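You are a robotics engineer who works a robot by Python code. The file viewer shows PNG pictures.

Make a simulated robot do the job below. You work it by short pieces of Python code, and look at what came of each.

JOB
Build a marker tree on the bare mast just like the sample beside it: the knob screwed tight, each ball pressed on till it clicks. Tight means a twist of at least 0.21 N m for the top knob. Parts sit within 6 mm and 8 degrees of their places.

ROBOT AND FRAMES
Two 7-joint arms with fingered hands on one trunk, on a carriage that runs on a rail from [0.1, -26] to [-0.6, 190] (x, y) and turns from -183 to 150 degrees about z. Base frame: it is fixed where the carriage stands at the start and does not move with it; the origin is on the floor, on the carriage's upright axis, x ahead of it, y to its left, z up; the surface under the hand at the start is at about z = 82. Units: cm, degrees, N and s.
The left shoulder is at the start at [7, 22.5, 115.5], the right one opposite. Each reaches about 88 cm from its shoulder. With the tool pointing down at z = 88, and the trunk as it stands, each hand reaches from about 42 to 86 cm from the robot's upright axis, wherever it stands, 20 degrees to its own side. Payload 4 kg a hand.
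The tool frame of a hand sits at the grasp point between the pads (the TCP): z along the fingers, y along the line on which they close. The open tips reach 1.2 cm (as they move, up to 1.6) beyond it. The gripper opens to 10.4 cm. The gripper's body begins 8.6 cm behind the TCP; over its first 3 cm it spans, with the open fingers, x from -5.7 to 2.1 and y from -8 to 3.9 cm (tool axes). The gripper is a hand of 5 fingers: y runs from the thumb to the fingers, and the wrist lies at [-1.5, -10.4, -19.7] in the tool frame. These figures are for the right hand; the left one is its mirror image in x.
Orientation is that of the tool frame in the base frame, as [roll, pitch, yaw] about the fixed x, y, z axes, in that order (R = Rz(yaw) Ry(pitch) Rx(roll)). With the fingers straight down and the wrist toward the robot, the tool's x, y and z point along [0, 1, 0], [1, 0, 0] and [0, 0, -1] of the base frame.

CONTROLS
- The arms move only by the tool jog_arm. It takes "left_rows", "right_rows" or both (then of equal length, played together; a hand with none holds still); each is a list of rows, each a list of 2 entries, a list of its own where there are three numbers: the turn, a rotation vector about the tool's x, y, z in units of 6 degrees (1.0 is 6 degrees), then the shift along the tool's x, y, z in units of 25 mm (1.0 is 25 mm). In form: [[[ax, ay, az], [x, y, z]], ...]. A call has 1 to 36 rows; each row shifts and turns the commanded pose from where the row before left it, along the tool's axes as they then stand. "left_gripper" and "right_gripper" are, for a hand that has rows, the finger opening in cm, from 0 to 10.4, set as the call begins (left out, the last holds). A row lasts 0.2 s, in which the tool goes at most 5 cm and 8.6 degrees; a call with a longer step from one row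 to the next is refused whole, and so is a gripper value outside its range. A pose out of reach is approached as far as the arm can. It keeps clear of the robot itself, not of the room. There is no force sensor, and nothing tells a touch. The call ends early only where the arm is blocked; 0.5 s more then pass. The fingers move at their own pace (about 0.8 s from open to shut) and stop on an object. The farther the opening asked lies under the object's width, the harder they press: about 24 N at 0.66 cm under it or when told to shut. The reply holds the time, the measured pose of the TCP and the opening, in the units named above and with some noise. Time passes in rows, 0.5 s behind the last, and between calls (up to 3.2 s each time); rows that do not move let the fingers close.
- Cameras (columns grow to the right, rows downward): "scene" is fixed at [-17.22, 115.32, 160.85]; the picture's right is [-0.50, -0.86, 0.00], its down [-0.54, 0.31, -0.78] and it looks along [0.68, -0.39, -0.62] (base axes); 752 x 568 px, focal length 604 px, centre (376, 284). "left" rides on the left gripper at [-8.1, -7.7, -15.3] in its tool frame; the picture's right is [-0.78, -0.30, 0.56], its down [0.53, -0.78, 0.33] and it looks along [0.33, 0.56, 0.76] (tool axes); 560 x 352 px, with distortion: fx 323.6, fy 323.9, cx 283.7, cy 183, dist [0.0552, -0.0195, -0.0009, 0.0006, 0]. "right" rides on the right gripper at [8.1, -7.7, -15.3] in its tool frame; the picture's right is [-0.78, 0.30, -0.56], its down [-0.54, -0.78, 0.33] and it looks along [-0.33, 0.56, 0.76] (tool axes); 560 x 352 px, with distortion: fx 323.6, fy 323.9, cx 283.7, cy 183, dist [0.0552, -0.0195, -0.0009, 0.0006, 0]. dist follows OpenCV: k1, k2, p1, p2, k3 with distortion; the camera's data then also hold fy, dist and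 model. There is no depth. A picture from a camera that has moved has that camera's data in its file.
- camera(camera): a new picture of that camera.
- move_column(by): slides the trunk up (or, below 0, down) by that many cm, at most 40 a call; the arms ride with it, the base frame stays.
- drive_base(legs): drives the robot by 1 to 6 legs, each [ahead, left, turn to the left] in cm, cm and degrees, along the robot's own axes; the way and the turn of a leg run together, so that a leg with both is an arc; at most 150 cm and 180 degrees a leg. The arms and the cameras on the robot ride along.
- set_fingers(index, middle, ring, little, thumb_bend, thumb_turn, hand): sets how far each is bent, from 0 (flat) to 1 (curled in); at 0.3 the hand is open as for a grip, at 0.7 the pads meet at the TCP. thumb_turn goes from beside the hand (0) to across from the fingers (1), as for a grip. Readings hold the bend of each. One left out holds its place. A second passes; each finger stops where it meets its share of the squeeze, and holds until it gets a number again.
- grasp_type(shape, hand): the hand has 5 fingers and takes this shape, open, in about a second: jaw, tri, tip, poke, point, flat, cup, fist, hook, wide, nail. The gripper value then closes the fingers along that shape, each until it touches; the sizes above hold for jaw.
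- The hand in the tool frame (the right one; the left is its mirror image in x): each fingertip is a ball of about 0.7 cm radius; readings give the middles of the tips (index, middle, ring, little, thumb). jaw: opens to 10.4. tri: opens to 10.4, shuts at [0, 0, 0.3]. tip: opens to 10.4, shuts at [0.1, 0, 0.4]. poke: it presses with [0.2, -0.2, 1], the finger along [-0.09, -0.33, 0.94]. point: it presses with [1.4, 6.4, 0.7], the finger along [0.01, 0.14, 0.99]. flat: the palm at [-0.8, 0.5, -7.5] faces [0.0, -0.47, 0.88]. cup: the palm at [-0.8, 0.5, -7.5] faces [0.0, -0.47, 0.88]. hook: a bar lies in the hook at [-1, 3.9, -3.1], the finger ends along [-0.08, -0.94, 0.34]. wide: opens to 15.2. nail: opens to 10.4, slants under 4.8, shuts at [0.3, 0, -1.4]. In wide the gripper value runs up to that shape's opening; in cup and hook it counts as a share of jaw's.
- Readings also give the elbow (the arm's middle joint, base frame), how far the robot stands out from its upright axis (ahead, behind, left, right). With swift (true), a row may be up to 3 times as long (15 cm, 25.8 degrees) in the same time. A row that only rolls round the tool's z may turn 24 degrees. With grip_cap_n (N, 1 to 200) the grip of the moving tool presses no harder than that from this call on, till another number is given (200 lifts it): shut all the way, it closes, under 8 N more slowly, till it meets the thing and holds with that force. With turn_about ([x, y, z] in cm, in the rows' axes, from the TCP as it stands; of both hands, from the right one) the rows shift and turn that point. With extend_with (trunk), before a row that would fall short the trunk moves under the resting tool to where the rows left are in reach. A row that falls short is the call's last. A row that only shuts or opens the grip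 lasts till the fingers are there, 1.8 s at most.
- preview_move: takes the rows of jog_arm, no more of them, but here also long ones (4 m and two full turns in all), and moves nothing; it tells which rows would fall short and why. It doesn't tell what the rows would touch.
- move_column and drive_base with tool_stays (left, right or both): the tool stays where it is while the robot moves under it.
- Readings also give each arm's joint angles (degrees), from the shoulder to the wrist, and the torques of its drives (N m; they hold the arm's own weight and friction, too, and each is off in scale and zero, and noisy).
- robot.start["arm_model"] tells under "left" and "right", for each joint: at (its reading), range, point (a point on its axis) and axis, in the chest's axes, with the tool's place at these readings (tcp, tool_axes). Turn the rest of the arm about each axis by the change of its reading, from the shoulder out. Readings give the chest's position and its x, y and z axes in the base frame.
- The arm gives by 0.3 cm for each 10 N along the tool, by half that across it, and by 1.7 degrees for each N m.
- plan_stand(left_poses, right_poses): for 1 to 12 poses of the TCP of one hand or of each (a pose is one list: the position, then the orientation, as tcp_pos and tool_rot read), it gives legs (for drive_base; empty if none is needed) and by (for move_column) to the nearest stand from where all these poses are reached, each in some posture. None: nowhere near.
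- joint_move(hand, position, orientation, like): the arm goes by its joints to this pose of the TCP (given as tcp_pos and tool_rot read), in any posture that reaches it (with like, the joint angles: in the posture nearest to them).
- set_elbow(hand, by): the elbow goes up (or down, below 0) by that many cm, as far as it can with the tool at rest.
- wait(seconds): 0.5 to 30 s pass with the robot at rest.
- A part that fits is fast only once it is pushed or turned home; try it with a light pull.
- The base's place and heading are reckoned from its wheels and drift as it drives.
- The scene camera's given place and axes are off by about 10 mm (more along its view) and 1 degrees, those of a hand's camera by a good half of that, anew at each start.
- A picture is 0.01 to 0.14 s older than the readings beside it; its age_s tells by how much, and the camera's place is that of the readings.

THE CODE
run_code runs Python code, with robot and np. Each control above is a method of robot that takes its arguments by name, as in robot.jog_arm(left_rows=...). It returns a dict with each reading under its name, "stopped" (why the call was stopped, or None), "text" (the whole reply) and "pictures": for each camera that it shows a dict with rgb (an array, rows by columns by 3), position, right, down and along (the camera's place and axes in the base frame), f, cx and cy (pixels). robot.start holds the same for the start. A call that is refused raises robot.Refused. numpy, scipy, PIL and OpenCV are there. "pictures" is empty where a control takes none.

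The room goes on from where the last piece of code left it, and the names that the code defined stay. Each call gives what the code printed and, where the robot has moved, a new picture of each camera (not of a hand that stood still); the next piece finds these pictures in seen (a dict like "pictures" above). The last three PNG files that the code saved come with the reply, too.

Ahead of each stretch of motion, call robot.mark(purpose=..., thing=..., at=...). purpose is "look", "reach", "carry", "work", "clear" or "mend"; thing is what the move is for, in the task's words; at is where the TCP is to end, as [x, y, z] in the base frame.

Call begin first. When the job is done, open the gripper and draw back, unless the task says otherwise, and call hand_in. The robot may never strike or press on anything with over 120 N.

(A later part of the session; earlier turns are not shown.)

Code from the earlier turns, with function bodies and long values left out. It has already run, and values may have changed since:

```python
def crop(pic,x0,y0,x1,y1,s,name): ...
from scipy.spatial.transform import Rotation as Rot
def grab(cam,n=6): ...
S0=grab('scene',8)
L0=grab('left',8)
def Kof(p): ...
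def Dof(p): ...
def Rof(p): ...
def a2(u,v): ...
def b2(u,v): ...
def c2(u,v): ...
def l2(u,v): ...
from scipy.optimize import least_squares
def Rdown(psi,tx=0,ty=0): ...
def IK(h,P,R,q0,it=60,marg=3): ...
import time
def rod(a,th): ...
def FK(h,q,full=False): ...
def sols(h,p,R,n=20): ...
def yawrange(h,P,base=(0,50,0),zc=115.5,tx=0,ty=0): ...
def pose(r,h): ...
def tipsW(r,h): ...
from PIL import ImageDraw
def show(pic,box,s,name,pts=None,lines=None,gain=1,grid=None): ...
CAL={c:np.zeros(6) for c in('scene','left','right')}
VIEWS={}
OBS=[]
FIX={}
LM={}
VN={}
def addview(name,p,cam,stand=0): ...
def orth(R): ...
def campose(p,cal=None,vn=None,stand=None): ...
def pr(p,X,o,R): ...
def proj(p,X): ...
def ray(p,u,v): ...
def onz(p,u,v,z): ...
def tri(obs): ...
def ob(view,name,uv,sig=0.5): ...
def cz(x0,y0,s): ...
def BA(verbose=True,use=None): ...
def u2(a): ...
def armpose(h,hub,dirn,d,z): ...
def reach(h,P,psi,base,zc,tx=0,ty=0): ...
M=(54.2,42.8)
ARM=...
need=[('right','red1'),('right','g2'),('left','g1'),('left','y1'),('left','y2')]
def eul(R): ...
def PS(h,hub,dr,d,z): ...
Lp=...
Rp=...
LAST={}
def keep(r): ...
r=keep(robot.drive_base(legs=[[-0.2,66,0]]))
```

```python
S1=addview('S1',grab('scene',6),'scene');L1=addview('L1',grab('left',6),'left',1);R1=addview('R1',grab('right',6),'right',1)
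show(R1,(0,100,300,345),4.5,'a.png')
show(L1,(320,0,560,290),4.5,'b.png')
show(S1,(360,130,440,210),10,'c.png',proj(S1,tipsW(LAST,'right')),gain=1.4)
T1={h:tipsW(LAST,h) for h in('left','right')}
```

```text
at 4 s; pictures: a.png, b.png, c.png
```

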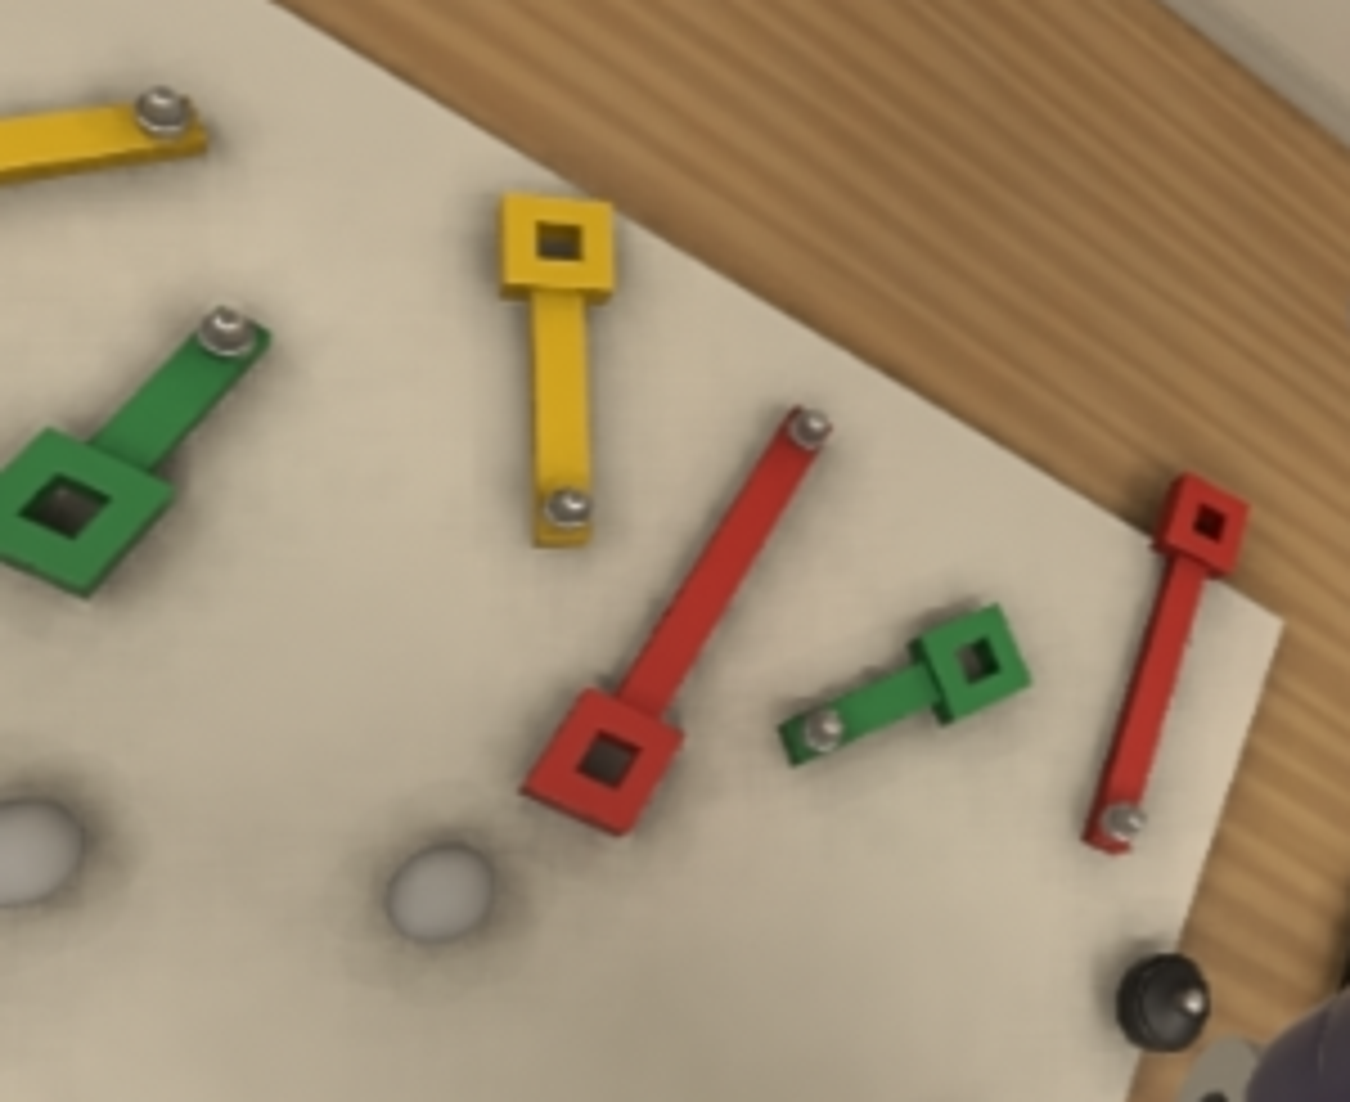

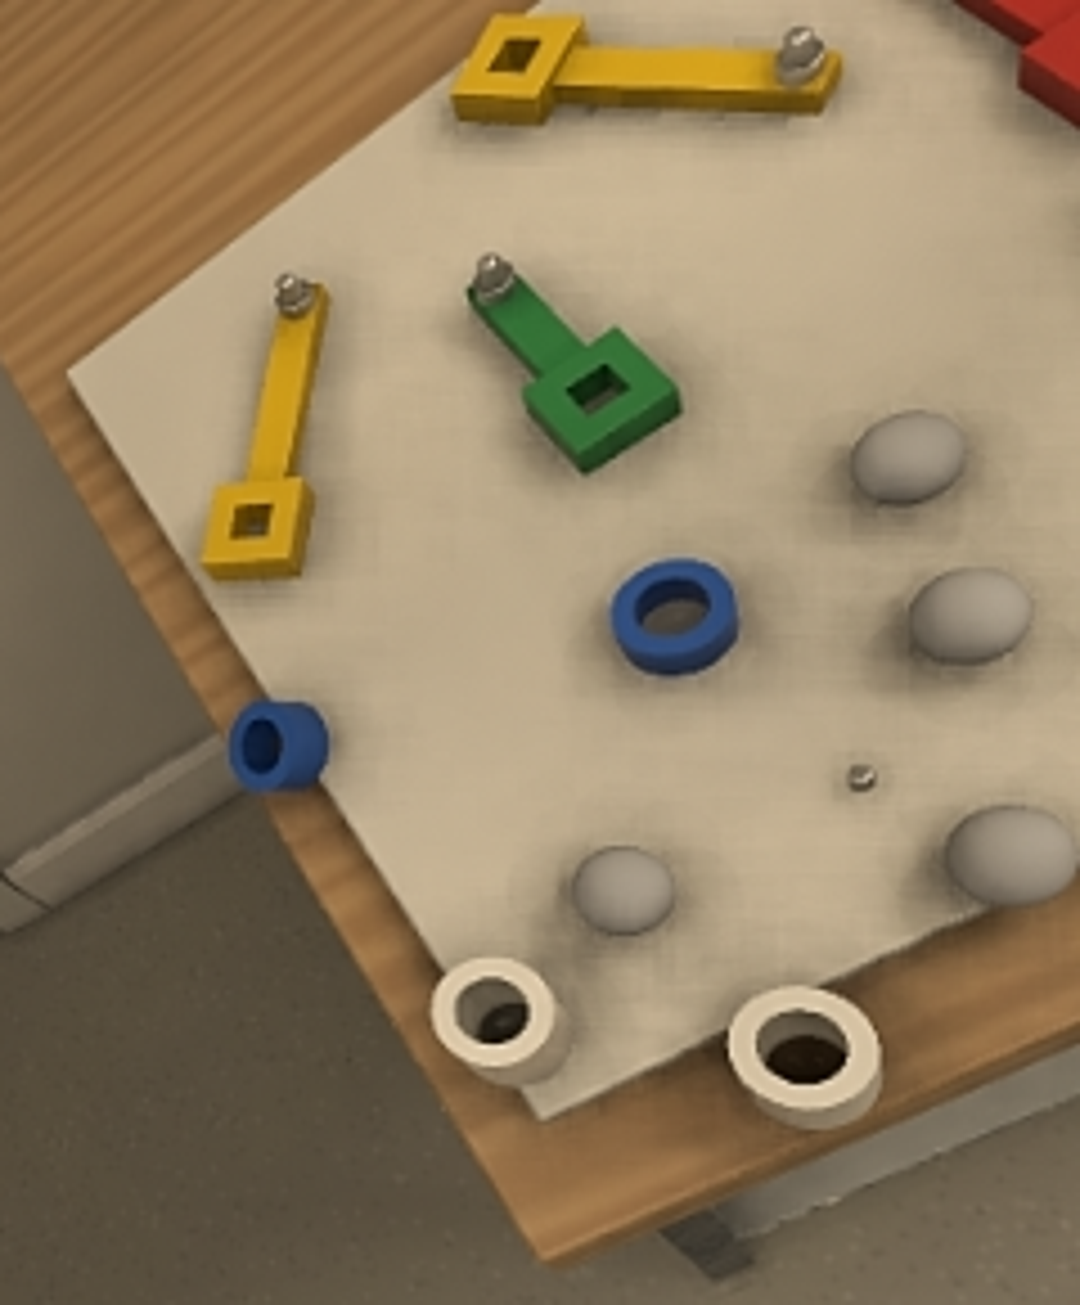

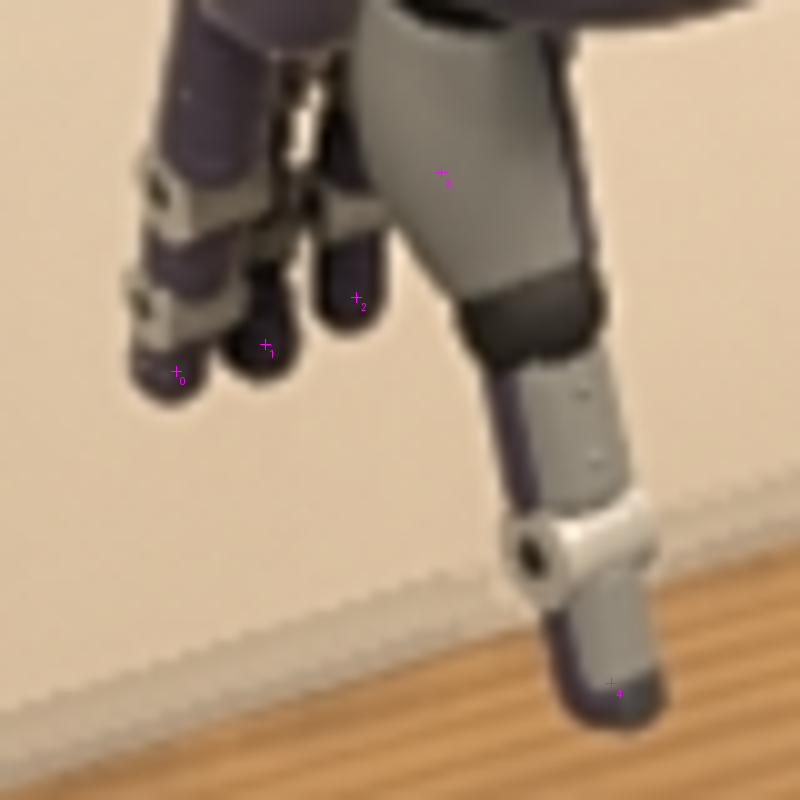

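```python
STC={0:np.array([0,0,0.]),1:np.array([0,66,0.])}; STAND={0:np.zeros(3),1:np.zeros(3)}; REF=1
FIXS={k:0 for k in FIX}
def stT(k,s=None):
    s=STAND[k] if s is None else s
    c,sn=np.cos(np.radians(s[2])),np.sin(np.radians(s[2]));A=np.array([[c,-sn,0],[sn,c,0],[0,0,1]])
    return A,STC[k]-A@STC[k]+np.array([s[0],s[1],0])
def campose(p,cal=None,vn=None,stand=None):
    cal=CAL[p['cam']] if cal is None else cal
    if 'R0' not in p: p['R0']=orth(Rof(p))
    if vn is None: vn=VN.get(p.get('name'))
    R=p['R0']; o=np.array(p['position'],float)+R.T@cal[:3]
    R=Rot.from_rotvec(np.radians(cal[3:])).as_matrix()@R
    if vn is not None:
        o=o+vn[:3]; R=R@Rot.from_rotvec(np.radians(vn[3:])).as_matrix()
    if p['cam']!='scene':
        A,b=stT(p['stand'],stand); o=A@o+b; R=R@A.T
    return o,R
def BA(verbose=2,use=None):
    O=[o for o in OBS if use is None or o[0] in use]
    names=sorted({o[1] for o in O if o[1] not in FIX}); names=[n for n in names if sum(o[1]==n for o in O)>1]
    O=[o for o in O if o[1] in FIX or o[1] in names]
    vs=sorted({o[0] for o in O if VIEWS[o[0]]['cam']!='scene'}); ss=[k for k in STAND if k!=REF]
    for n in names:
        if n not in LM: LM[n]=tri([(VIEWS[o[0]],*o[2]) for o in O if o[1]==n])[0]
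    i1=18+3*len(ss);i2=i1+6*len(vs)
    x0=np.r_[CAL['scene'],CAL['left'],CAL['right'],np.array([STAND[k] for k in ss]).ravel(),np.array([VN.get(v,np.zeros(6)) for v in vs]).ravel(),np.array([LM[n] for n in names]).ravel()]
    byv={}
    for o in O: byv.setdefault(o[0],[]).append(o)
    UV={v:(np.array([o[2] for o in os_]),np.array([o[3] for o in os_])[:,None]) for v,os_ in byv.items()}
    def res(x,det=False):
        cal=dict(scene=x[:6],left=x[6:12],right=x[12:18]);S=dict(zip(ss,x[18:i1].reshape(-1,3)));S[REF]=np.zeros(3)
        vn=x[i1:i2].reshape(-1,6);X=dict(zip(names,x[i2:].reshape(-1,3)))
        TT={k:stT(k,S[k]) for k in S}
        for n in FIX: A,b=TT[FIXS[n]];X[n]=A@FIX[n]+b
        r=[cal['scene']/[1,1,1.5,1,1,1],cal['left']/.5,cal['right']/.5,(x[18:i1].reshape(-1,3)/[.3,1,.4]).ravel(),(vn/np.array([.05,.05,.05,.08,.08,.08])).ravel()];D=[]
        for v,os_ in byv.items():
            p=VIEWS[v];e=pr(p,np.array([X[o[1]] for o in os_]),*campose(p,cal[p['cam']],vn[vs.index(v)] if v in vs else None,S[p['stand']]))-UV[v][0]
            r.append((e/UV[v][1]).ravel())
            if det:D+=[(v,o[1],ee) for o,ee in zip(os_,e)]
        return D if det else np.concatenate(r)
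    s=least_squares(res,x0,loss='soft_l1',f_scale=2.0,max_nfev=30);x=s.x
    CAL.update(scene=x[:6],left=x[6:12],right=x[12:18]);LM.update(zip(names,x[i2:].reshape(-1,3)));STAND.update(zip(ss,x[18:i1].reshape(-1,3)));VN.update(zip(vs,x[i1:i2].reshape(-1,6)))
    sd=np.sqrt(np.diag(np.linalg.inv(s.jac.T@s.jac)))
    if verbose:
        print(CAL,STAND,'cost',round(s.cost,1),len(s.fun));print('sd',sd[:i1])
        if verbose>1:
            for i,n in enumerate(names):print(n,LM[n],sd[i2+3*i:][:3])
        print([(a,b,np.round(c,1).tolist()) for a,b,c in res(x,True) if np.abs(c).max()>.9])
for i in range(5): FIX['tr%d_1'%i]=T1['right'][i];FIXS['tr%d_1'%i]=1
f=cz(360,130,10)
for n,q in(('tr0_1',(169,366)),('tr1_1',(261,344)),('tr2_1',(349,299)),('tr4_1',(614,684))): ob('S1',n,f(*q),.6)
f=cz(0,100,4.5)
for n,q in dict(g2hub=(65,507),y1hub=(559,241),red2hub=(609,759),g1hub=(978,660),red1hub=(1209,522),m2=(1283,622),ball1=(440,893),ball2=(24,853),y2st=(163,104),g2st=(226,324),y1st=(570,503),red2st=(812,425),g1st=(826,727),red1st=(1128,821),knobst=(1193,1001)).items(): ob('R1',n,f(*q),.7 if n.endswith('st') else .35)
f=cz(320,0,4.5)
for n,q in dict(g2hub=(597,386),y1hub=(515,55),y2hub=(251,519),m1=(68,373),m4=(541,1119),ball2=(908,457),ball3=(970,615),ball4=(1012,855),ball5=(623,890),b2=(673,606),w1=(493,1012),w2=(803,1047),p5=(861,775),y2st=(290,284),g2st=(491,266),y1st=(803,41)).items(): ob('L1',n,f(*q),.7 if n.endswith('st') else .35)
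for n,q in dict(red1hub=(775,102),red2hub=(695,381),g2hub=(421,491),y1hub=(401,292),y2hub=(183,528),m1=(45,408),m2=(865,106),m3=(1263,483),m4=(322,925),ball1=(709,457),ball2=(575,562),ball3=(590,647),ball4=(590,768),ball5=(391,780),b2=(445,620),w1=(302,832),w2=(476,857),p5=(530,730),red1st=(910,203),red2st=(580,234),g1st=(750,291),g2st=(367,405),y1st=(552,333),y2st=(235,383),knobst=(1024,218)).items(): ob('S0',n,a2(*q),.7 if n.endswith('st') else .35)
ob('L0','knobst',l2(297,679),.7);ob('L0','red1st',l2(203,640),.7)
BA()
```

```text
{'scene': array([-0.55,  0.38, -1.18,  0.94,  0.53, -0.28]), 'left': array([ 0.03,  0.2 ,  0.26,  0.26, -0.15, -0.04]), 'right': array([-0.49, -0.14,  0.61, -0.4 , -0.1 , -0.28])} {0: array([-0.18, -0.02,  0.05]), 1: array([0., 0., 0.])} cost 15.5 243
sd [0.29 0.38 0.4  0.24 0.18 0.16 0.13 0.13 0.17 0.27 0.25 0.18 0.17 0.14 0.21 0.28 0.3  0.2  0.2  0.31 0.17]
b1 [37.07 52.15 83.37] [0.19 0.23 0.21]
b2 [46.01 92.88 84.3 ] [0.23 0.12 0.37]
ball1 [48.82 78.5  84.12] [0.18 0.13 0.26]
ball2 [46.45 86.54 83.88] [0.17 0.13 0.25]
ball3 [41.87 88.19 84.01] [0.2  0.13 0.35]
ball4 [36.32 91.11 84.12] [0.17 0.11 0.32]
ball5 [39.88 98.11 83.96] [0.19 0.11 0.33]
bc0 [61.65 49.91 83.36] [0.23 0.24 0.29]
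bc1 [47.12 50.48 83.42] [0.2  0.24 0.24]
bc2 [46.41 35.7  83.22] [0.22 0.29 0.25]
g1hub [60.82 68.24 84.28] [0.21 0.18 0.29]
g1st [56.41 71.9  85.34] [0.23 0.18 0.37]
g2hub [53.33 90.6  84.32] [0.19 0.12 0.27]
g2st [58.85 90.63 84.98] [0.22 0.12 0.31]
knobst [54.   57.59 85.68] [0.19 0.22 0.26]
m1 [ 68.6  103.02  82.78] [0.51 0.14 0.54]
m2 [68.52 57.36 83.  ] [0.35 0.33 0.43]
m4 [ 35.83 102.97  83.  ] [0.18 0.12 0.32]
mtop [ 53.98  42.85 103.03] [0.2  0.24 0.16]
orange [46.27 60.53 84.53] [0.18 0.2  0.22]
p5 [39.89 92.08 83.19] [0.19 0.11 0.34]
red1hub [69.74 62.36 84.39] [0.34 0.28 0.42]
red1st [58.35 61.38 84.87] [0.21 0.22 0.29]
red2hub [53.34 76.65 84.24] [0.18 0.14 0.27]
red2st [64.7  76.68 84.97] [0.29 0.17 0.42]
s_c1 [57.89 24.06 83.2 ] [0.25 0.33 0.25]
s_gL [ 65.37  23.07 100.57] [0.24 0.29 0.21]
s_gR [ 66.65  12.16 103.4 ] [0.27 0.32 0.23]
s_orange [ 66.03  17.63 105.87] [0.26 0.3  0.2 ]
s_rF [54.62 16.27 93.49] [0.23 0.32 0.21]
s_yL [65.04 26.08 90.63] [0.25 0.3  0.24]
w1 [ 38.1  102.4   85.67] [0.17 0.12 0.31]
w2 [34.31 97.08 84.9 ] [0.17 0.11 0.3 ]
y1hub [66.13 85.8  84.17] [0.22 0.12 0.31]
y1st [58.79 81.25 85.1 ] [0.21 0.14 0.31]
y2hub [ 56.63 100.46  84.22] [0.34 0.12 0.44]
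y2st [63.35 95.27 84.91] [0.24 0.13 0.33]
[('R0', 'tr1', [0.4, -1.0]), ('R0', 'tr2', [0.2, 0.9]), ('S1', 'tr4_1', [-1.0, -0.2])]
at 4 s; pictures: none, as the robot has not moved
```

```python
from scipy.ndimage import map_coordinates, gaussian_filter
def boxE(lo,hi,step=.3,skip=()):
    out=[]
    for ax in range(3):
        o=[i for i in range(3) if i!=ax]
        for s0 in(0,1):
            for s1 in(0,1):
                a=np.array(lo,float);b=np.array(lo,float);b[ax]=hi[ax]
                a[o[0]]=b[o[0]]=(lo,hi)[s0][o[0]];a[o[1]]=b[o[1]]=(lo,hi)[s1][o[1]];out.append((a,b))
    return out
def samp(E,ns):
    P=[];T=[]
    for (a,b),n in zip(E,ns):
        t=(np.arange(n)+.5)/n*.8+.1;P.append(a+t[:,None]*(b-a));T.append(np.tile((b-a)/np.linalg.norm(b-a),(n,1)))
    return np.concatenate(P),np.concatenate(T)
def hitbox(P,o,lo,hi,eps=.02):
    d=o-P;d[np.abs(d)<1e-9]=1e-9
    t0=(np.array(lo)+eps-P)/d;t1=(np.array(hi)-eps-P)/d
    return np.maximum(np.minimum(t0,t1).max(1),0)<np.minimum(np.maximum(t0,t1).min(1),1)
def hitsph(P,o,c,r):
    d=o-P;t=np.clip(((c-P)*d).sum(1)/(d*d).sum(1),0,1);return np.linalg.norm(P+t[:,None]*d-c,axis=1)<r
DIM=dict(a=1.6,h=1.35,b=.65,w=.65,z0=.3,z1=1.05,red=12.2,yellow=9.2,green=6.2)
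def arm_model(col,D,o):   # local frame: origin at hub top centre, x along bar
    a,h,b,w,z0,z1,L=D['a'],D['h'],D['b'],D['w'],D['z0'],D['z1'],D[col]
    B1=([-a,-a,-h],[a,a,0]);B2=([a,-w,z0-h],[L,w,z1-h])
    E=boxE(*B1);ns=[8]*8+[3]*4
    e2=boxE(*B2);E+=e2[:4]+e2[6:8];ns+=[dict(red=22,yellow=16,green=10)[col]]*4+[3,3]
    c=np.array([[b,b,0],[-b,b,0],[-b,-b,0],[b,-b,0.]]);E+=[(c[i],c[(i+1)%4]) for i in range(4)];ns+=[6]*4
    P,T=samp(E,ns)
    vis=~(hitbox(P,o,*B1)|hitbox(P,o,*B2)|hitsph(P,o,np.array([L-.8,0,z1-h+.3]),.9)|hitsph(P,o,np.array([L-.8,0,z1-h+.9]),.5))
    return P,T,vis
def gimg(p):
    if 'g' not in p: p['g']=np.stack([gaussian_filter(np.array(p['rgb'],float)[...,c],.5) for c in range(3)],-1)
    return p['g']
def edgesearch(p,uv,nrm,rad,thr=5):
    g=gimg(p);s=np.arange(-rad-.5,rad+.51,.25)
    X=uv[:,None,:]+s[None,:,None]*nrm[:,None,:]
    prof=np.stack([map_coordinates(g[...,c],[X[...,1],X[...,0]],order=1,mode='nearest') for c in range(3)],-1)
    G=np.linalg.norm(prof[:,4:]-prof[:,:-4],axis=2);s=s[2:-2]
    G2=G*np.exp(-.5*(s/(rad*1.0))**2)
    pk=np.zeros_like(G,bool);pk[:,1:-1]=(G[:,1:-1]>=G[:,2:])&(G[:,1:-1]>=G[:,:-2])
    i=np.argmax(G2*pk,1);ok=pk[np.arange(len(i)),i];i=np.clip(i,1,len(s)-2);k=np.arange(len(i))
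    y0,y1,y2=G[k,i-1],G[k,i],G[k,i+1];off=s[i]+.25*np.clip(.5*(y0-y2)/np.minimum(y0-2*y1+y2,-1e-6),-1,1)
    H,W=g.shape[:2];ok&=(y1>thr)&(uv[:,0]>2)&(uv[:,0]<W-3)&(uv[:,1]>2)&(uv[:,1]<H-3)
    return off,ok,np.minimum(1,y1/25)
def efit(items,x0,prior=None,rads=(4,3,2,1.5,1.5),sig=.6):
    # items: list of (view, fn(x,o)->(P,T,vis) in world)
    x=np.array(x0,float);x00=x.copy();cp=[campose(p) for p,_ in items]
    for rad in rads:
        M_=[]
        for (p,fn),(o,R) in zip(items,cp):
            P,T,vis=fn(x,o);uv=pr(p,P,o,R);t=pr(p,P+.05*T,o,R)-uv;t/=np.linalg.norm(t,axis=1)[:,None]+1e-9;n=np.c_[-t[:,1],t[:,0]]
            off,ok,w=edgesearch(p,uv,n,rad);ok&=vis&(((P-o)@R.T)[:,2]>1)
            if p.get('mask') is not None:
                ii=np.clip(np.round(uv).astype(int),0,[p['mask'].shape[1]-1,p['mask'].shape[0]-1]);ok&=~p['mask'][ii[:,1],ii[:,0]]
            M_.append((ok,(uv+off[:,None]*n)[ok],n[ok],w[ok]))
        def res(x):
            r=[((pr(p,fn(x,o)[0][m[0]],o,R)-m[1])*m[2]).sum(1)*m[3]/sig for (p,fn),(o,R),m in zip(items,cp,M_)]
            if prior is not None:r.append((x-x00)/np.array(prior))
            return np.concatenate(r)
        s=least_squares(res,x,loss='cauchy',f_scale=max(.7,rad/2.5),max_nfev=8,diff_step=None);x=s.x
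    efit.sd=np.sqrt(np.diag(np.linalg.pinv(s.jac.T@s.jac)));efit.rms=np.median(np.abs(s.fun))*sig;efit.n=len(s.fun);efit.M=M_
    return x
def Rz(a): return Rot.from_euler('z',a,degrees=True).as_matrix()
def Rypr(y,p=0,r=0): return Rot.from_euler('ZYX',[y,p,r],degrees=True).as_matrix()
def place(model,t,R,o):
    P,T,vis=model((o-t)@R);return P@R.T+t,T@R.T,vis
def dots(p,fns,x,box=None,s=6,name='a.png',gain=1.2,pad=12):
    o,R=campose(p);U=[]
    for fn in fns:
        P,T,vis=fn(x,o);U.append(pr(p,P[vis],o,R))
    U=np.concatenate(U)
    if box is None:
        H,W=p['rgb'].shape[:2];box=(max(0,U[:,0].min()-pad),max(0,U[:,1].min()-pad),min(W,U[:,0].max()+pad),min(H,U[:,1].max()+pad))
    box=[int(round(b)) for b in box];s=min(s,1300/max(box[2]-box[0],box[3]-box[1]))
    im=show(p,box,s,None,gain=gain);d=ImageDraw.Draw(im)
    for q in U:
        X,Y=(q[0]+.5-box[0])*s,(q[1]+.5-box[1])*s;d.ellipse([X-1.3,Y-1.3,X+1.3,Y+1.3],fill=(0,255,255))
    if name:im.save(name)
    return im
COL=dict(red1='red',red2='red',g1='green',g2='green',y1='yellow',y2='yellow');names6=list(COL);dk=list(DIM)
x0=[DIM[k] for k in dk]
for n in names6:
    hb=LM[n+'hub'];d=LM[n+'st']-hb;x0+=[*hb,np.degrees(np.arctan2(d[1],d[0]))]
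def mk(i): 
    return lambda x,o: place(lambda ol:arm_model(COL[names6[i]],dict(zip(dk,x[:9])),ol),x[9+4*i:12+4*i],Rz(x[12+4*i]),o)
items=[(R1,mk(i)) for i in range(5)]+[(L1,mk(i)) for i in(3,4,5)]+[(S0,mk(i)) for i in range(6)]
t=time.time();x=efit(items,x0,rads=(3,2,1.5,1.5));print(time.time()-t,efit.rms,efit.n)
print(dict(zip(dk,np.round(x[:9],3))));print(x[9:].reshape(-1,4))
dots(R1,[mk(i) for i in range(5)],x,name='a.png');dots(L1,[mk(i) for i in(3,4,5)],x,name='b.png')
XA=x
```

```text
12.45531439781189 0.17553885738909278 1665
{'a': np.float64(1.491), 'h': np.float64(1.321), 'b': np.float64(0.615), 'w': np.float64(0.682), 'z0': np.float64(0.014), 'z1': np.float64(0.891), 'red': np.float64(12.245), 'yellow': np.float64(9.312), 'green': np.float64(6.288)}
[[  69.78   62.31   84.28 -175.33]
 [  53.3    76.67   84.29   -0.01]
 [  60.79   68.24   84.29  140.17]
 [  53.36   90.63   84.16   -0.09]
 [  66.13   85.8    84.15 -147.52]
 [  56.58  100.49   84.18  -37.32]]
at 4 s; pictures: a.png, b.png
```

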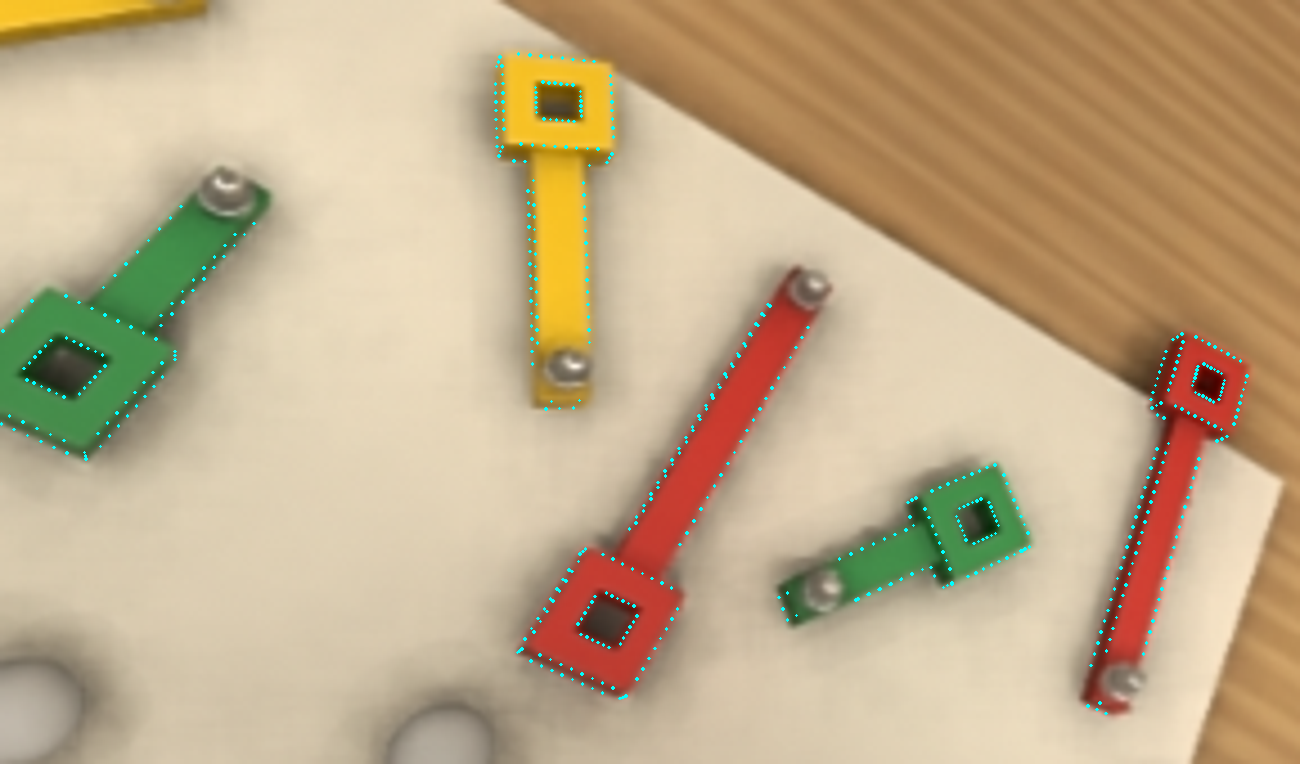

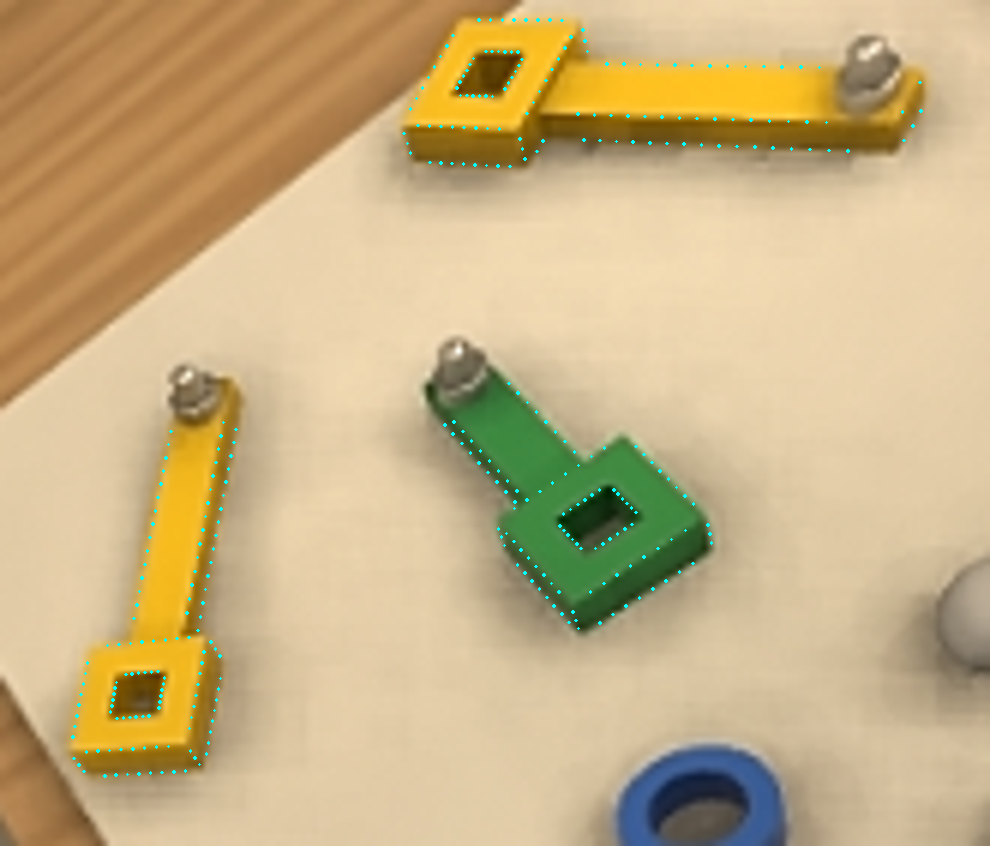

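```python
DIM.update(a=1.5,h=1.32,b=.62,w=.69,z0=0.,z1=.9,red=12.27,yellow=9.3,green=6.3)
APOSE={n:XA[9+4*i:13+4*i].copy() for i,n in enumerate(names6)}
from scipy.spatial.transform import Slerp
from scipy.interpolate import PchipInterpolator
CMD={h:pose(LAST,h) for h in('left','right')}
def rv(R): return np.degrees(Rot.from_matrix(R).as_rotvec())
def torows(start,poses):
    p,R=start;rows=[]
    for P_,R_ in poses:
        rows.append([[float(v) for v in rv(R.T@R_)/6],[float(v) for v in R.T@(P_-p)/2.5]]);p,R=P_,R_
    return rows
def path(start,wps,v=3.6,w=8.0,blend=2.5,ramp=2.0,n=None):
    # wps: list of (P,R[,speed factor]); corners rounded, eased at both ends
    pts=[start]+[(np.array(a[0],float),a[1]) for a in wps];fac=[a[2] if len(a)>2 else 1 for a in wps]
    seg=[max(np.linalg.norm(b[0]-a[0])/v,np.linalg.norm(rv(a[1].T@b[1]))/w,1e-3)/f for a,b,f in zip(pts,pts[1:],fac)]
    tk=np.r_[0,np.cumsum(seg)];dt=.05
    tt=np.arange(-ramp/2,tk[-1]+ramp/2+dt,dt);tc=np.clip(tt,0,tk[-1])
    Q=Rot.from_matrix([a[1] for a in pts]);q=Slerp(tk,Q)(tc).as_quat()
    for i in range(1,len(q)):
        if q[i]@q[i-1]<0:q[i]*=-1
    X=np.c_[np.stack([np.interp(tc,tk,[a[0][k] for a in pts]) for k in range(3)],1),q]
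    m=max(1,int(ramp/dt))|1;Xp=np.r_[np.tile(X[0],(m//2,1)),X,np.tile(X[-1],(m//2,1))]
    X=np.stack([np.convolve(Xp[:,k],np.ones(m)/m,'valid') for k in range(7)],1)
    N=n or int(np.ceil(tt[-1]-tt[0]-1e-6));idx=np.round(np.linspace(0,len(X)-1,N+1)).astype(int)[1:]
    out=[(X[i,:3],Rot.from_quat(X[i,3:]).as_matrix()) for i in idx];out[-1]=pts[-1]
    return out
def pv(h,poses):
    rows=torows(CMD[h],poses);print(len(rows),robot.preview_move(**{h+'_rows':rows})['text'])
def brief(r,h):
    p,R=pose(r,h);print(h,'t',r['t'],'stopped',r.get('stopped'),'pos',p,'err',p-CMD[h][0],'roterr',rv(R@CMD[h][1].T),'open',r[h+'_opening'])
    print('  tips',r[h+'_fingertips'],'bend',r[h+'_bend']);print('  q',r[h+'_joint angles'],'tq',r[h+'_joint torques'],'elbow',r[h+'_elbow'],'chest',r['chest position'])
def run(h,poses,grip=None,quiet=False,**kw):
    for i in range(0,len(poses),36):
        ps=poses[i:i+36];a={h+'_rows':torows(CMD[h],ps)}
        if grip is not None and i==0:a[h+'_gripper']=grip
        r=keep(robot.jog_arm(**a,**kw));CMD[h]=ps[-1]
        if r.get('stopped') or 'short' in r['text']: print(r['text']);break
    if not quiet:brief(r,h)
    return r
def sync(h,k=1.0):
    p,R=pose(LAST,h);c,C=CMD[h];CMD[h]=(c+k*(p-c),Rot.from_rotvec(k*Rot.from_matrix(R@C.T).as_rotvec()).as_matrix()@C)
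r=keep(robot.grasp_type(shape='tri',hand='right'));brief(r,'right')
pl=path(CMD['right'],[((57.1,76.67,93),Rdown(90))])
pv('right',pl)
```

```text
right t 5.0 stopped None pos [ 51.27  72.79 114.7 ] err [ 0.   -0.05  0.01] roterr [ 0.1 -0.   0. ] open 10.2
  tips [[0.77, 5.8, 0.3], [-0.89, 5.82, 0.36], [-2.65, -0.6, -5.32], [-3.6, -0.89, -5.58], [-0.04, -5.82, 0.2]] bend [0.31, 0.3, 0.94, 0.92, 0.3, 0.97]
  q [107.3, 8.2, -76.6, 93.8, 70.8, -101.2, 81.5] tq [15.72, 0.6, 7.44, -1.77, -0.73, 0.22, -0.12] elbow [39.03, 40.19, 125.98] chest [-0.21, 65.82, 115.54]
14 every row is in reach
right fingertips at the last pose, as now bent (base frame): [[56.3, 82.5, 92.7], [58.0, 82.6, 92.6], [59.7, 76.0, 98.3], [60.8, 75.8, 98.6], [57.2, 70.8, 92.8]]
at 5 s; pictures: scene
```

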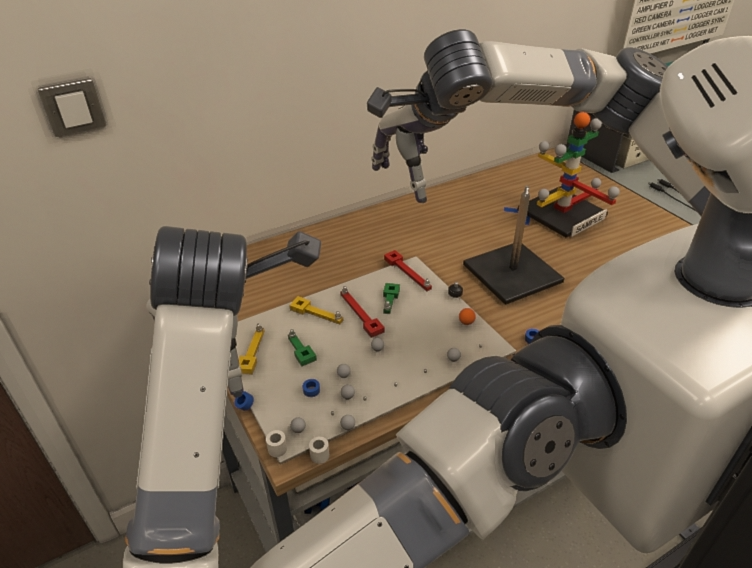

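```python
def chestT():
    return np.array(LAST['chest position'],float),np.array(LAST['chest axes'],float).T
def armtrack(h,poses,q=None):
    c,C=chestT();q=np.array(LAST[h+'_joint angles']) if q is None else q;out=[]
    for P_,R_ in poses:
        q,ok=IK(h,C.T@(P_-c),C.T@R_,q,30,marg=1);out.append((q,ok,FK(h,q,True)[2]@C.T+c))
    return out
def segd(X,a,b):
    t=np.clip((X-a)@(b-a)/((b-a)@(b-a)),0,1);return np.linalg.norm(a+t*(b-a)-X)
OBST=dict(mast=np.array([54,42.85,103.]),s_top=np.array([66,17.6,106.]),s_gL=np.array([65.4,23,100.6]))
def clear(h,poses):
    tr=armtrack(h,poses);o={}
    for n,X in OBST.items(): o[n]=round(min(min(segd(X,j[3],j[5]),segd(X,j[1],j[3])) for _,_,j in tr),1)
    print('arm axis clearance',o,'allok',all(t[1] for t in tr),'q end',np.round(tr[-1][0]),'elbow',tr[-1][2][3])
clear('right',pl+[(np.array([57.1,76.67,84]),Rdown(90))])
r=run('right',pl,grip=3.2)
R2=addview('R2',grab('right',5),'right',1)
def armfn(col): return lambda x,o: place(lambda ol:arm_model(col,DIM,ol),x[:3],Rypr(*x[3:]),o)
dots(R2,[(lambda x,o,n=n:armfn(COL[n])(APOSE[n],o)) for n in names6[:5]],None,box=(0,0,560,352),name='a.png')
```

```text
arm axis clearance {'mast': np.float64(10.7), 's_top': np.float64(32.8), 's_gL': np.float64(31.1)} allok True q end [ 71.   8. -79.  65.  92. -60. -41.] elbow [ 39.04  40.8  104.79]
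right t 8.3 stopped None pos [56.93 76.68 93.01] err [-0.17  0.01  0.01] roterr [0.1 0.3 0.1] open 3.14
  tips [[0.82, 2.22, 0.38], [-0.95, 2.29, 0.44], [-2.52, -0.66, -5.58], [-3.6, -0.82, -6.24], [-0.01, -2.37, 0.29]] bend [0.58, 0.58, 0.95, 0.96, 0.58, 1.0]
  q [79.9, 8.7, -77.8, 68.7, 97.3, -65.0, -35.2] tq [18.99, -0.96, 7.54, 1.79, 0.25, 0.79, -0.04] elbow [40.23, 40.07, 109.58] chest [-0.29, 65.84, 115.31]
at 8 s; pictures: scene, right, a.png
```

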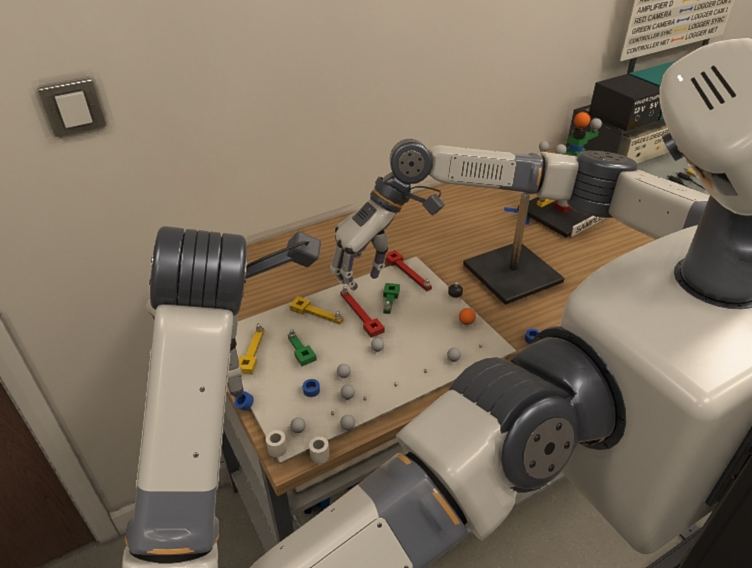

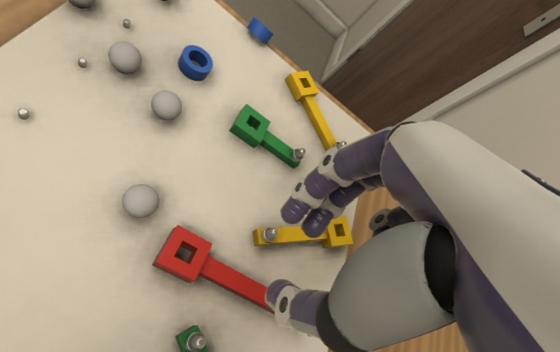

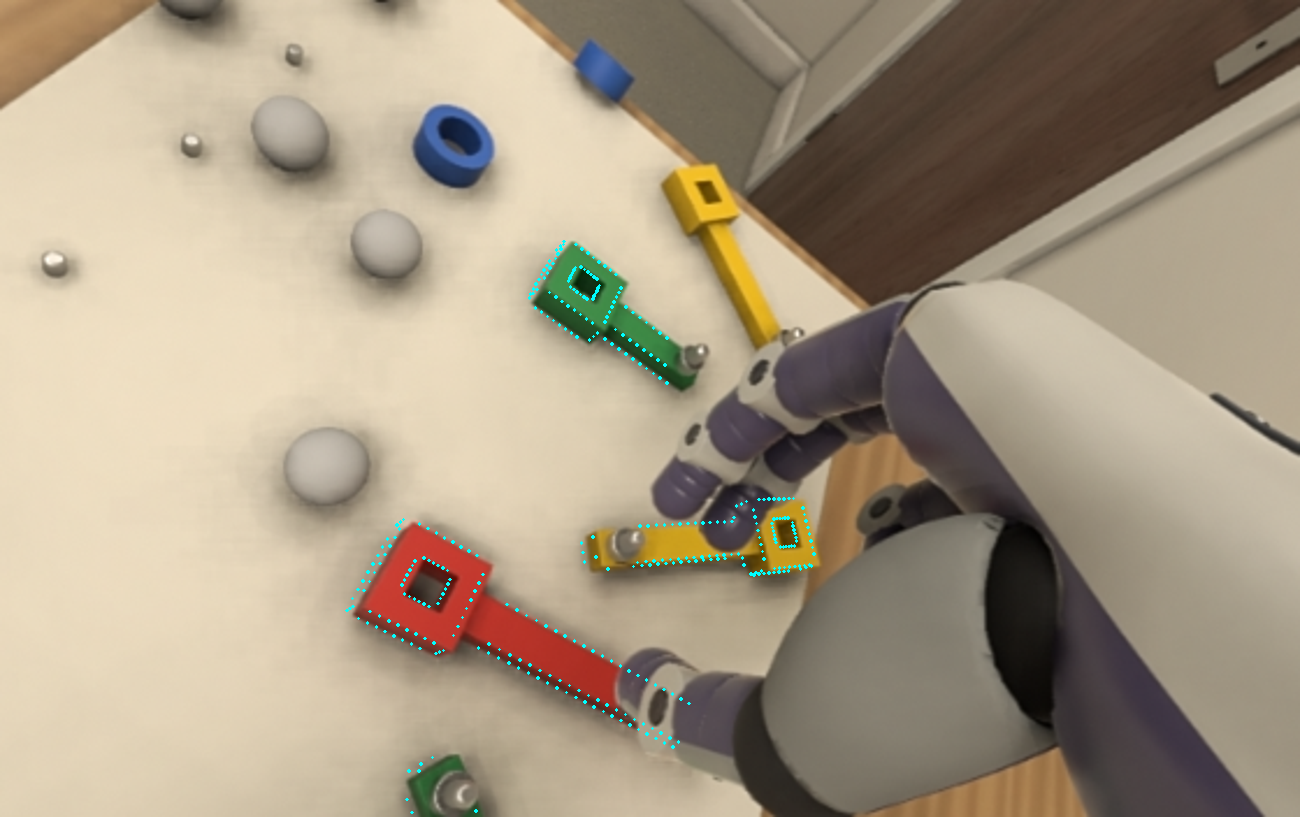

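```python
def circ(c,r,n=32,ax=(0,0,1)):
    ax=np.array(ax,float);ax/=np.linalg.norm(ax);e1=np.cross(ax,[.31,.77,.55]);e1/=np.linalg.norm(e1);e2=np.cross(ax,e1);a=np.arange(n)*2*np.pi/n
    N=np.cos(a)[:,None]*e1+np.sin(a)[:,None]*e2;return np.array(c)+r*N,np.cross(ax,N),N
def sph_model(c,r,o,n=40):
    d=o-c;D=np.linalg.norm(d);P,T,N=circ(c+d/D*r*r/D,r*np.sqrt(1-r*r/D/D),n,d);return P,T,N[:,2]>-.45*np.hypot(d[0],d[1])/D-.25*0 if False else np.ones(n,bool)
def ring_model(ro,ri,h,o):  # origin: top centre
    P1,T1,N=circ([0,0,0],ro,40);P3,T3,N3=circ([0,0,-h],ro,40)
    v1=np.ones(40,bool) if o[2]>0 else ((o-P1)*N).sum(1)>0
    v3=np.ones(40,bool) if o[2]<-h else ((o-P3)*N3).sum(1)>0.15*np.linalg.norm(o[:2])
    Ps=[P1,P3];Ts=[T1,T3];V=[v1,v3]
    if ri:
        P2,T2,_=circ([0,0,0 if o[2]>-h/2 else -h],ri,28);Ps.append(P2);Ts.append(T2);V.append(np.ones(28,bool)&(o[2]>0 or o[2]<-h))
    D=np.hypot(o[0],o[1]);a0=np.arctan2(o[1],o[0]);da=np.arccos(min(1,ro/D))
    for s in(1,-1):
        zs=-h*(np.arange(6)+.5)/6;Ps.append(np.c_[np.full(6,ro*np.cos(a0+s*da)),np.full(6,ro*np.sin(a0+s*da)),zs]);Ts.append(np.tile([0,0,1.],(6,1)));V.append(np.ones(6,bool)&(D>2*ro))
    return np.concatenate(Ps),np.concatenate(Ts),np.concatenate(V)
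RING=dict(blue=(1.4,.87,1.4),white=(1.4,.87,2.9))
def ringfn(col): return lambda x,o: place(lambda ol:ring_model(*RING[col],ol),x[:3],Rypr(0,*x[3:5]),o)
def sphfn(r=None): return lambda x,o: sph_model(x[:3],r or x[3],o)
def setob(v,n,uv,s):
    OBS[:]=[o for o in OBS if not(o[0]==v and o[1]==n)];ob(v,n,uv,s)
def auto(p,arms=(),balls=(),rings=(),sig=.25):
    out=[]
    for n in arms:
        x=efit([(p,armfn(COL[n]))],np.r_[LM[n+'hub'],APOSE[n][3]],prior=[.5,.5,.5,2]);setob(p['name'],n+'hub',proj(p,x[:3])[0],sig);out.append((n,round(efit.rms,2),efit.n,np.round(x[3],1)))
    for n in balls:
        x=efit([(p,sphfn())],np.r_[LM[n],1.5 if 'orange' in n else 1.15],prior=[.5,.5,.5,.1]);setob(p['name'],n,proj(p,x[:3])[0],sig*1.4);out.append((n,round(efit.rms,2),efit.n,np.round(x[3],2)))
    for n in rings:
        x=efit([(p,ringfn('blue' if n[0]=='b' else 'white'))],np.r_[LM[n],0,0],prior=[.5,.5,.5,1,1]);setob(p['name'],n,proj(p,x[:3])[0],sig);out.append((n,round(efit.rms,2),efit.n))
    print(p['name'],[tuple(float(v) if not isinstance(v,str) else v for v in o) for o in out])
for n,vs in(('b2',[L1,R2,S0]),('b1',[L0,S0]),('w1',[L1,S0]),('w2',[L1,S0])):
    fn=lambda x,o:place(lambda ol:ring_model(*x[3:6],ol),x[:3],np.eye(3),o)
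    x=efit([(p,fn) for p in vs],np.r_[LM[n],RING['blue' if n[0]=='b' else 'white']],prior=[.5,.5,.5,.3,.3,.5]);print(n,x,efit.rms)
for n,vs in(('ball1',[R1,R2,S0]),('ball2',[L1,R2,S0]),('orange',[L0,S0])):
    x=efit([(p,sphfn()) for p in vs],np.r_[LM[n],1.5 if n=='orange' else 1.15]);print(n,x,efit.rms)
auto(R2,['red2','g2','y1','y2'],['ball1','ball2','ball3'],['b2'])
auto(R1,['red1','red2','g1','g2','y1'],['ball1'])
auto(L1,['y1','y2','g2'],['ball2','ball3','ball5'],['b2','w1','w2'])
auto(S0,names6,['ball1','ball2','ball3','ball4','ball5','orange'],['b1','b2','w1','w2'])
auto(L0,['g1'],['orange'],['b1'])
T2=tipsW(LAST,'right')
show(R2,(250,170,350,340),8,'a.png',proj(R2,T2),gain=1.4)
BA(1)
for n in names6:print(n,LM[n+'hub'])
```

```text
b2 [46.08 92.91 84.14  1.45  0.88  1.31] 0.2089178550084554
b1 [37.07 52.13 83.42  1.44  0.87  1.32] 0.17053365481269253
w1 [ 38.15 102.41  85.59   1.45   0.88   2.8 ] 0.15952734053593262
w2 [34.35 97.1  84.79  1.45  0.87  2.79] 0.1665976345867907
ball1 [48.95 78.52 83.93  1.14] 0.2674048140147248
ball2 [46.56 86.72 83.89  1.22] 0.2807932489538498
orange [46.21 60.51 84.52  1.6 ] 0.14385393395366117
R2 [('red2', 0.19, 137.0, -0.2), ('g2', 0.15, 105.0, -0.1), ('y1', 0.23, 101.0, -147.5), ('y2', 0.18, 124.0, -37.5), ('ball1', 0.19, 44.0, 1.14), ('ball2', 0.13, 44.0, 1.21), ('ball3', 0.12, 44.0, 1.21), ('b2', 0.15, 102.0)]
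R1 [('red1', 0.16, 142.0, -175.5), ('red2', 0.18, 149.0, -0.0), ('g1', 0.16, 96.0, 140.1), ('g2', 0.09, 93.0, -0.3), ('y1', 0.17, 121.0, -147.6), ('ball1', 0.17, 43.0, 1.12)]
L1 [('y1', 0.18, 127.0, -147.3), ('y2', 0.19, 131.0, -37.3), ('g2', 0.1, 108.0, -0.0), ('ball2', 0.1, 43.0, 1.24), ('ball3', 0.19, 44.0, 1.21), ('ball5', 0.12, 43.0, 1.22), ('b2', 0.19, 101.0), ('w1', 0.15, 101.0), ('w2', 0.16, 100.0)]
S0 [('red1', 0.17, 146.0, -175.2), ('red2', 0.16, 145.0, 0.0), ('g1', 0.21, 104.0, 140.1), ('g2', 0.18, 107.0, 0.1), ('y1', 0.19, 126.0, -147.5), ('y2', 0.18, 129.0, -37.2), ('ball1', 0.17, 44.0, 1.2), ('ball2', 0.09, 44.0, 1.23), ('ball3', 0.22, 44.0, 1.19), ('ball4', 0.14, 43.0, 1.21), ('ball5', 0.12, 44.0, 1.24), ('orange', 0.15, 44.0, 1.58), ('b1', 0.17, 100.0), ('b2', 0.17, 98.0), ('w1', 0.2, 101.0), ('w2', 0.22, 103.0)]
L0 [('g1', 0.19, 82.0, 140.0), ('orange', 0.12, 44.0, 1.6), ('b1', 0.17, 102.0)]
{'scene': array([-0.68,  0.51, -0.85,  0.83,  0.47, -0.34]), 'left': array([-0.01,  0.22,  0.33,  0.11, -0.22,  0.04]), 'right': array([-0.65, -0.12,  0.49, -0.57, -0.36, -0.15])} {0: array([-0.18,  0.12, -0.02]), 1: array([0., 0., 0.])} cost 23.8 265
sd [0.24 0.28 0.28 0.16 0.14 0.11 0.11 0.11 0.13 0.2  0.17 0.14 0.1  0.11 0.09 0.2  0.18 0.14 0.19 0.23 0.15]
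[('R0', 'tr2', [0.3, 1.3]), ('R1', 'ball2', [-1.0, 0.0])]
red1 [70.06 62.17 84.19]
red2 [53.39 76.62 84.3 ]
g1 [60.95 68.17 84.28]
g2 [53.4  90.58 84.31]
y1 [66.13 85.77 84.35]
y2 [ 56.62 100.4   84.34]
at 8 s; pictures: a.png
```

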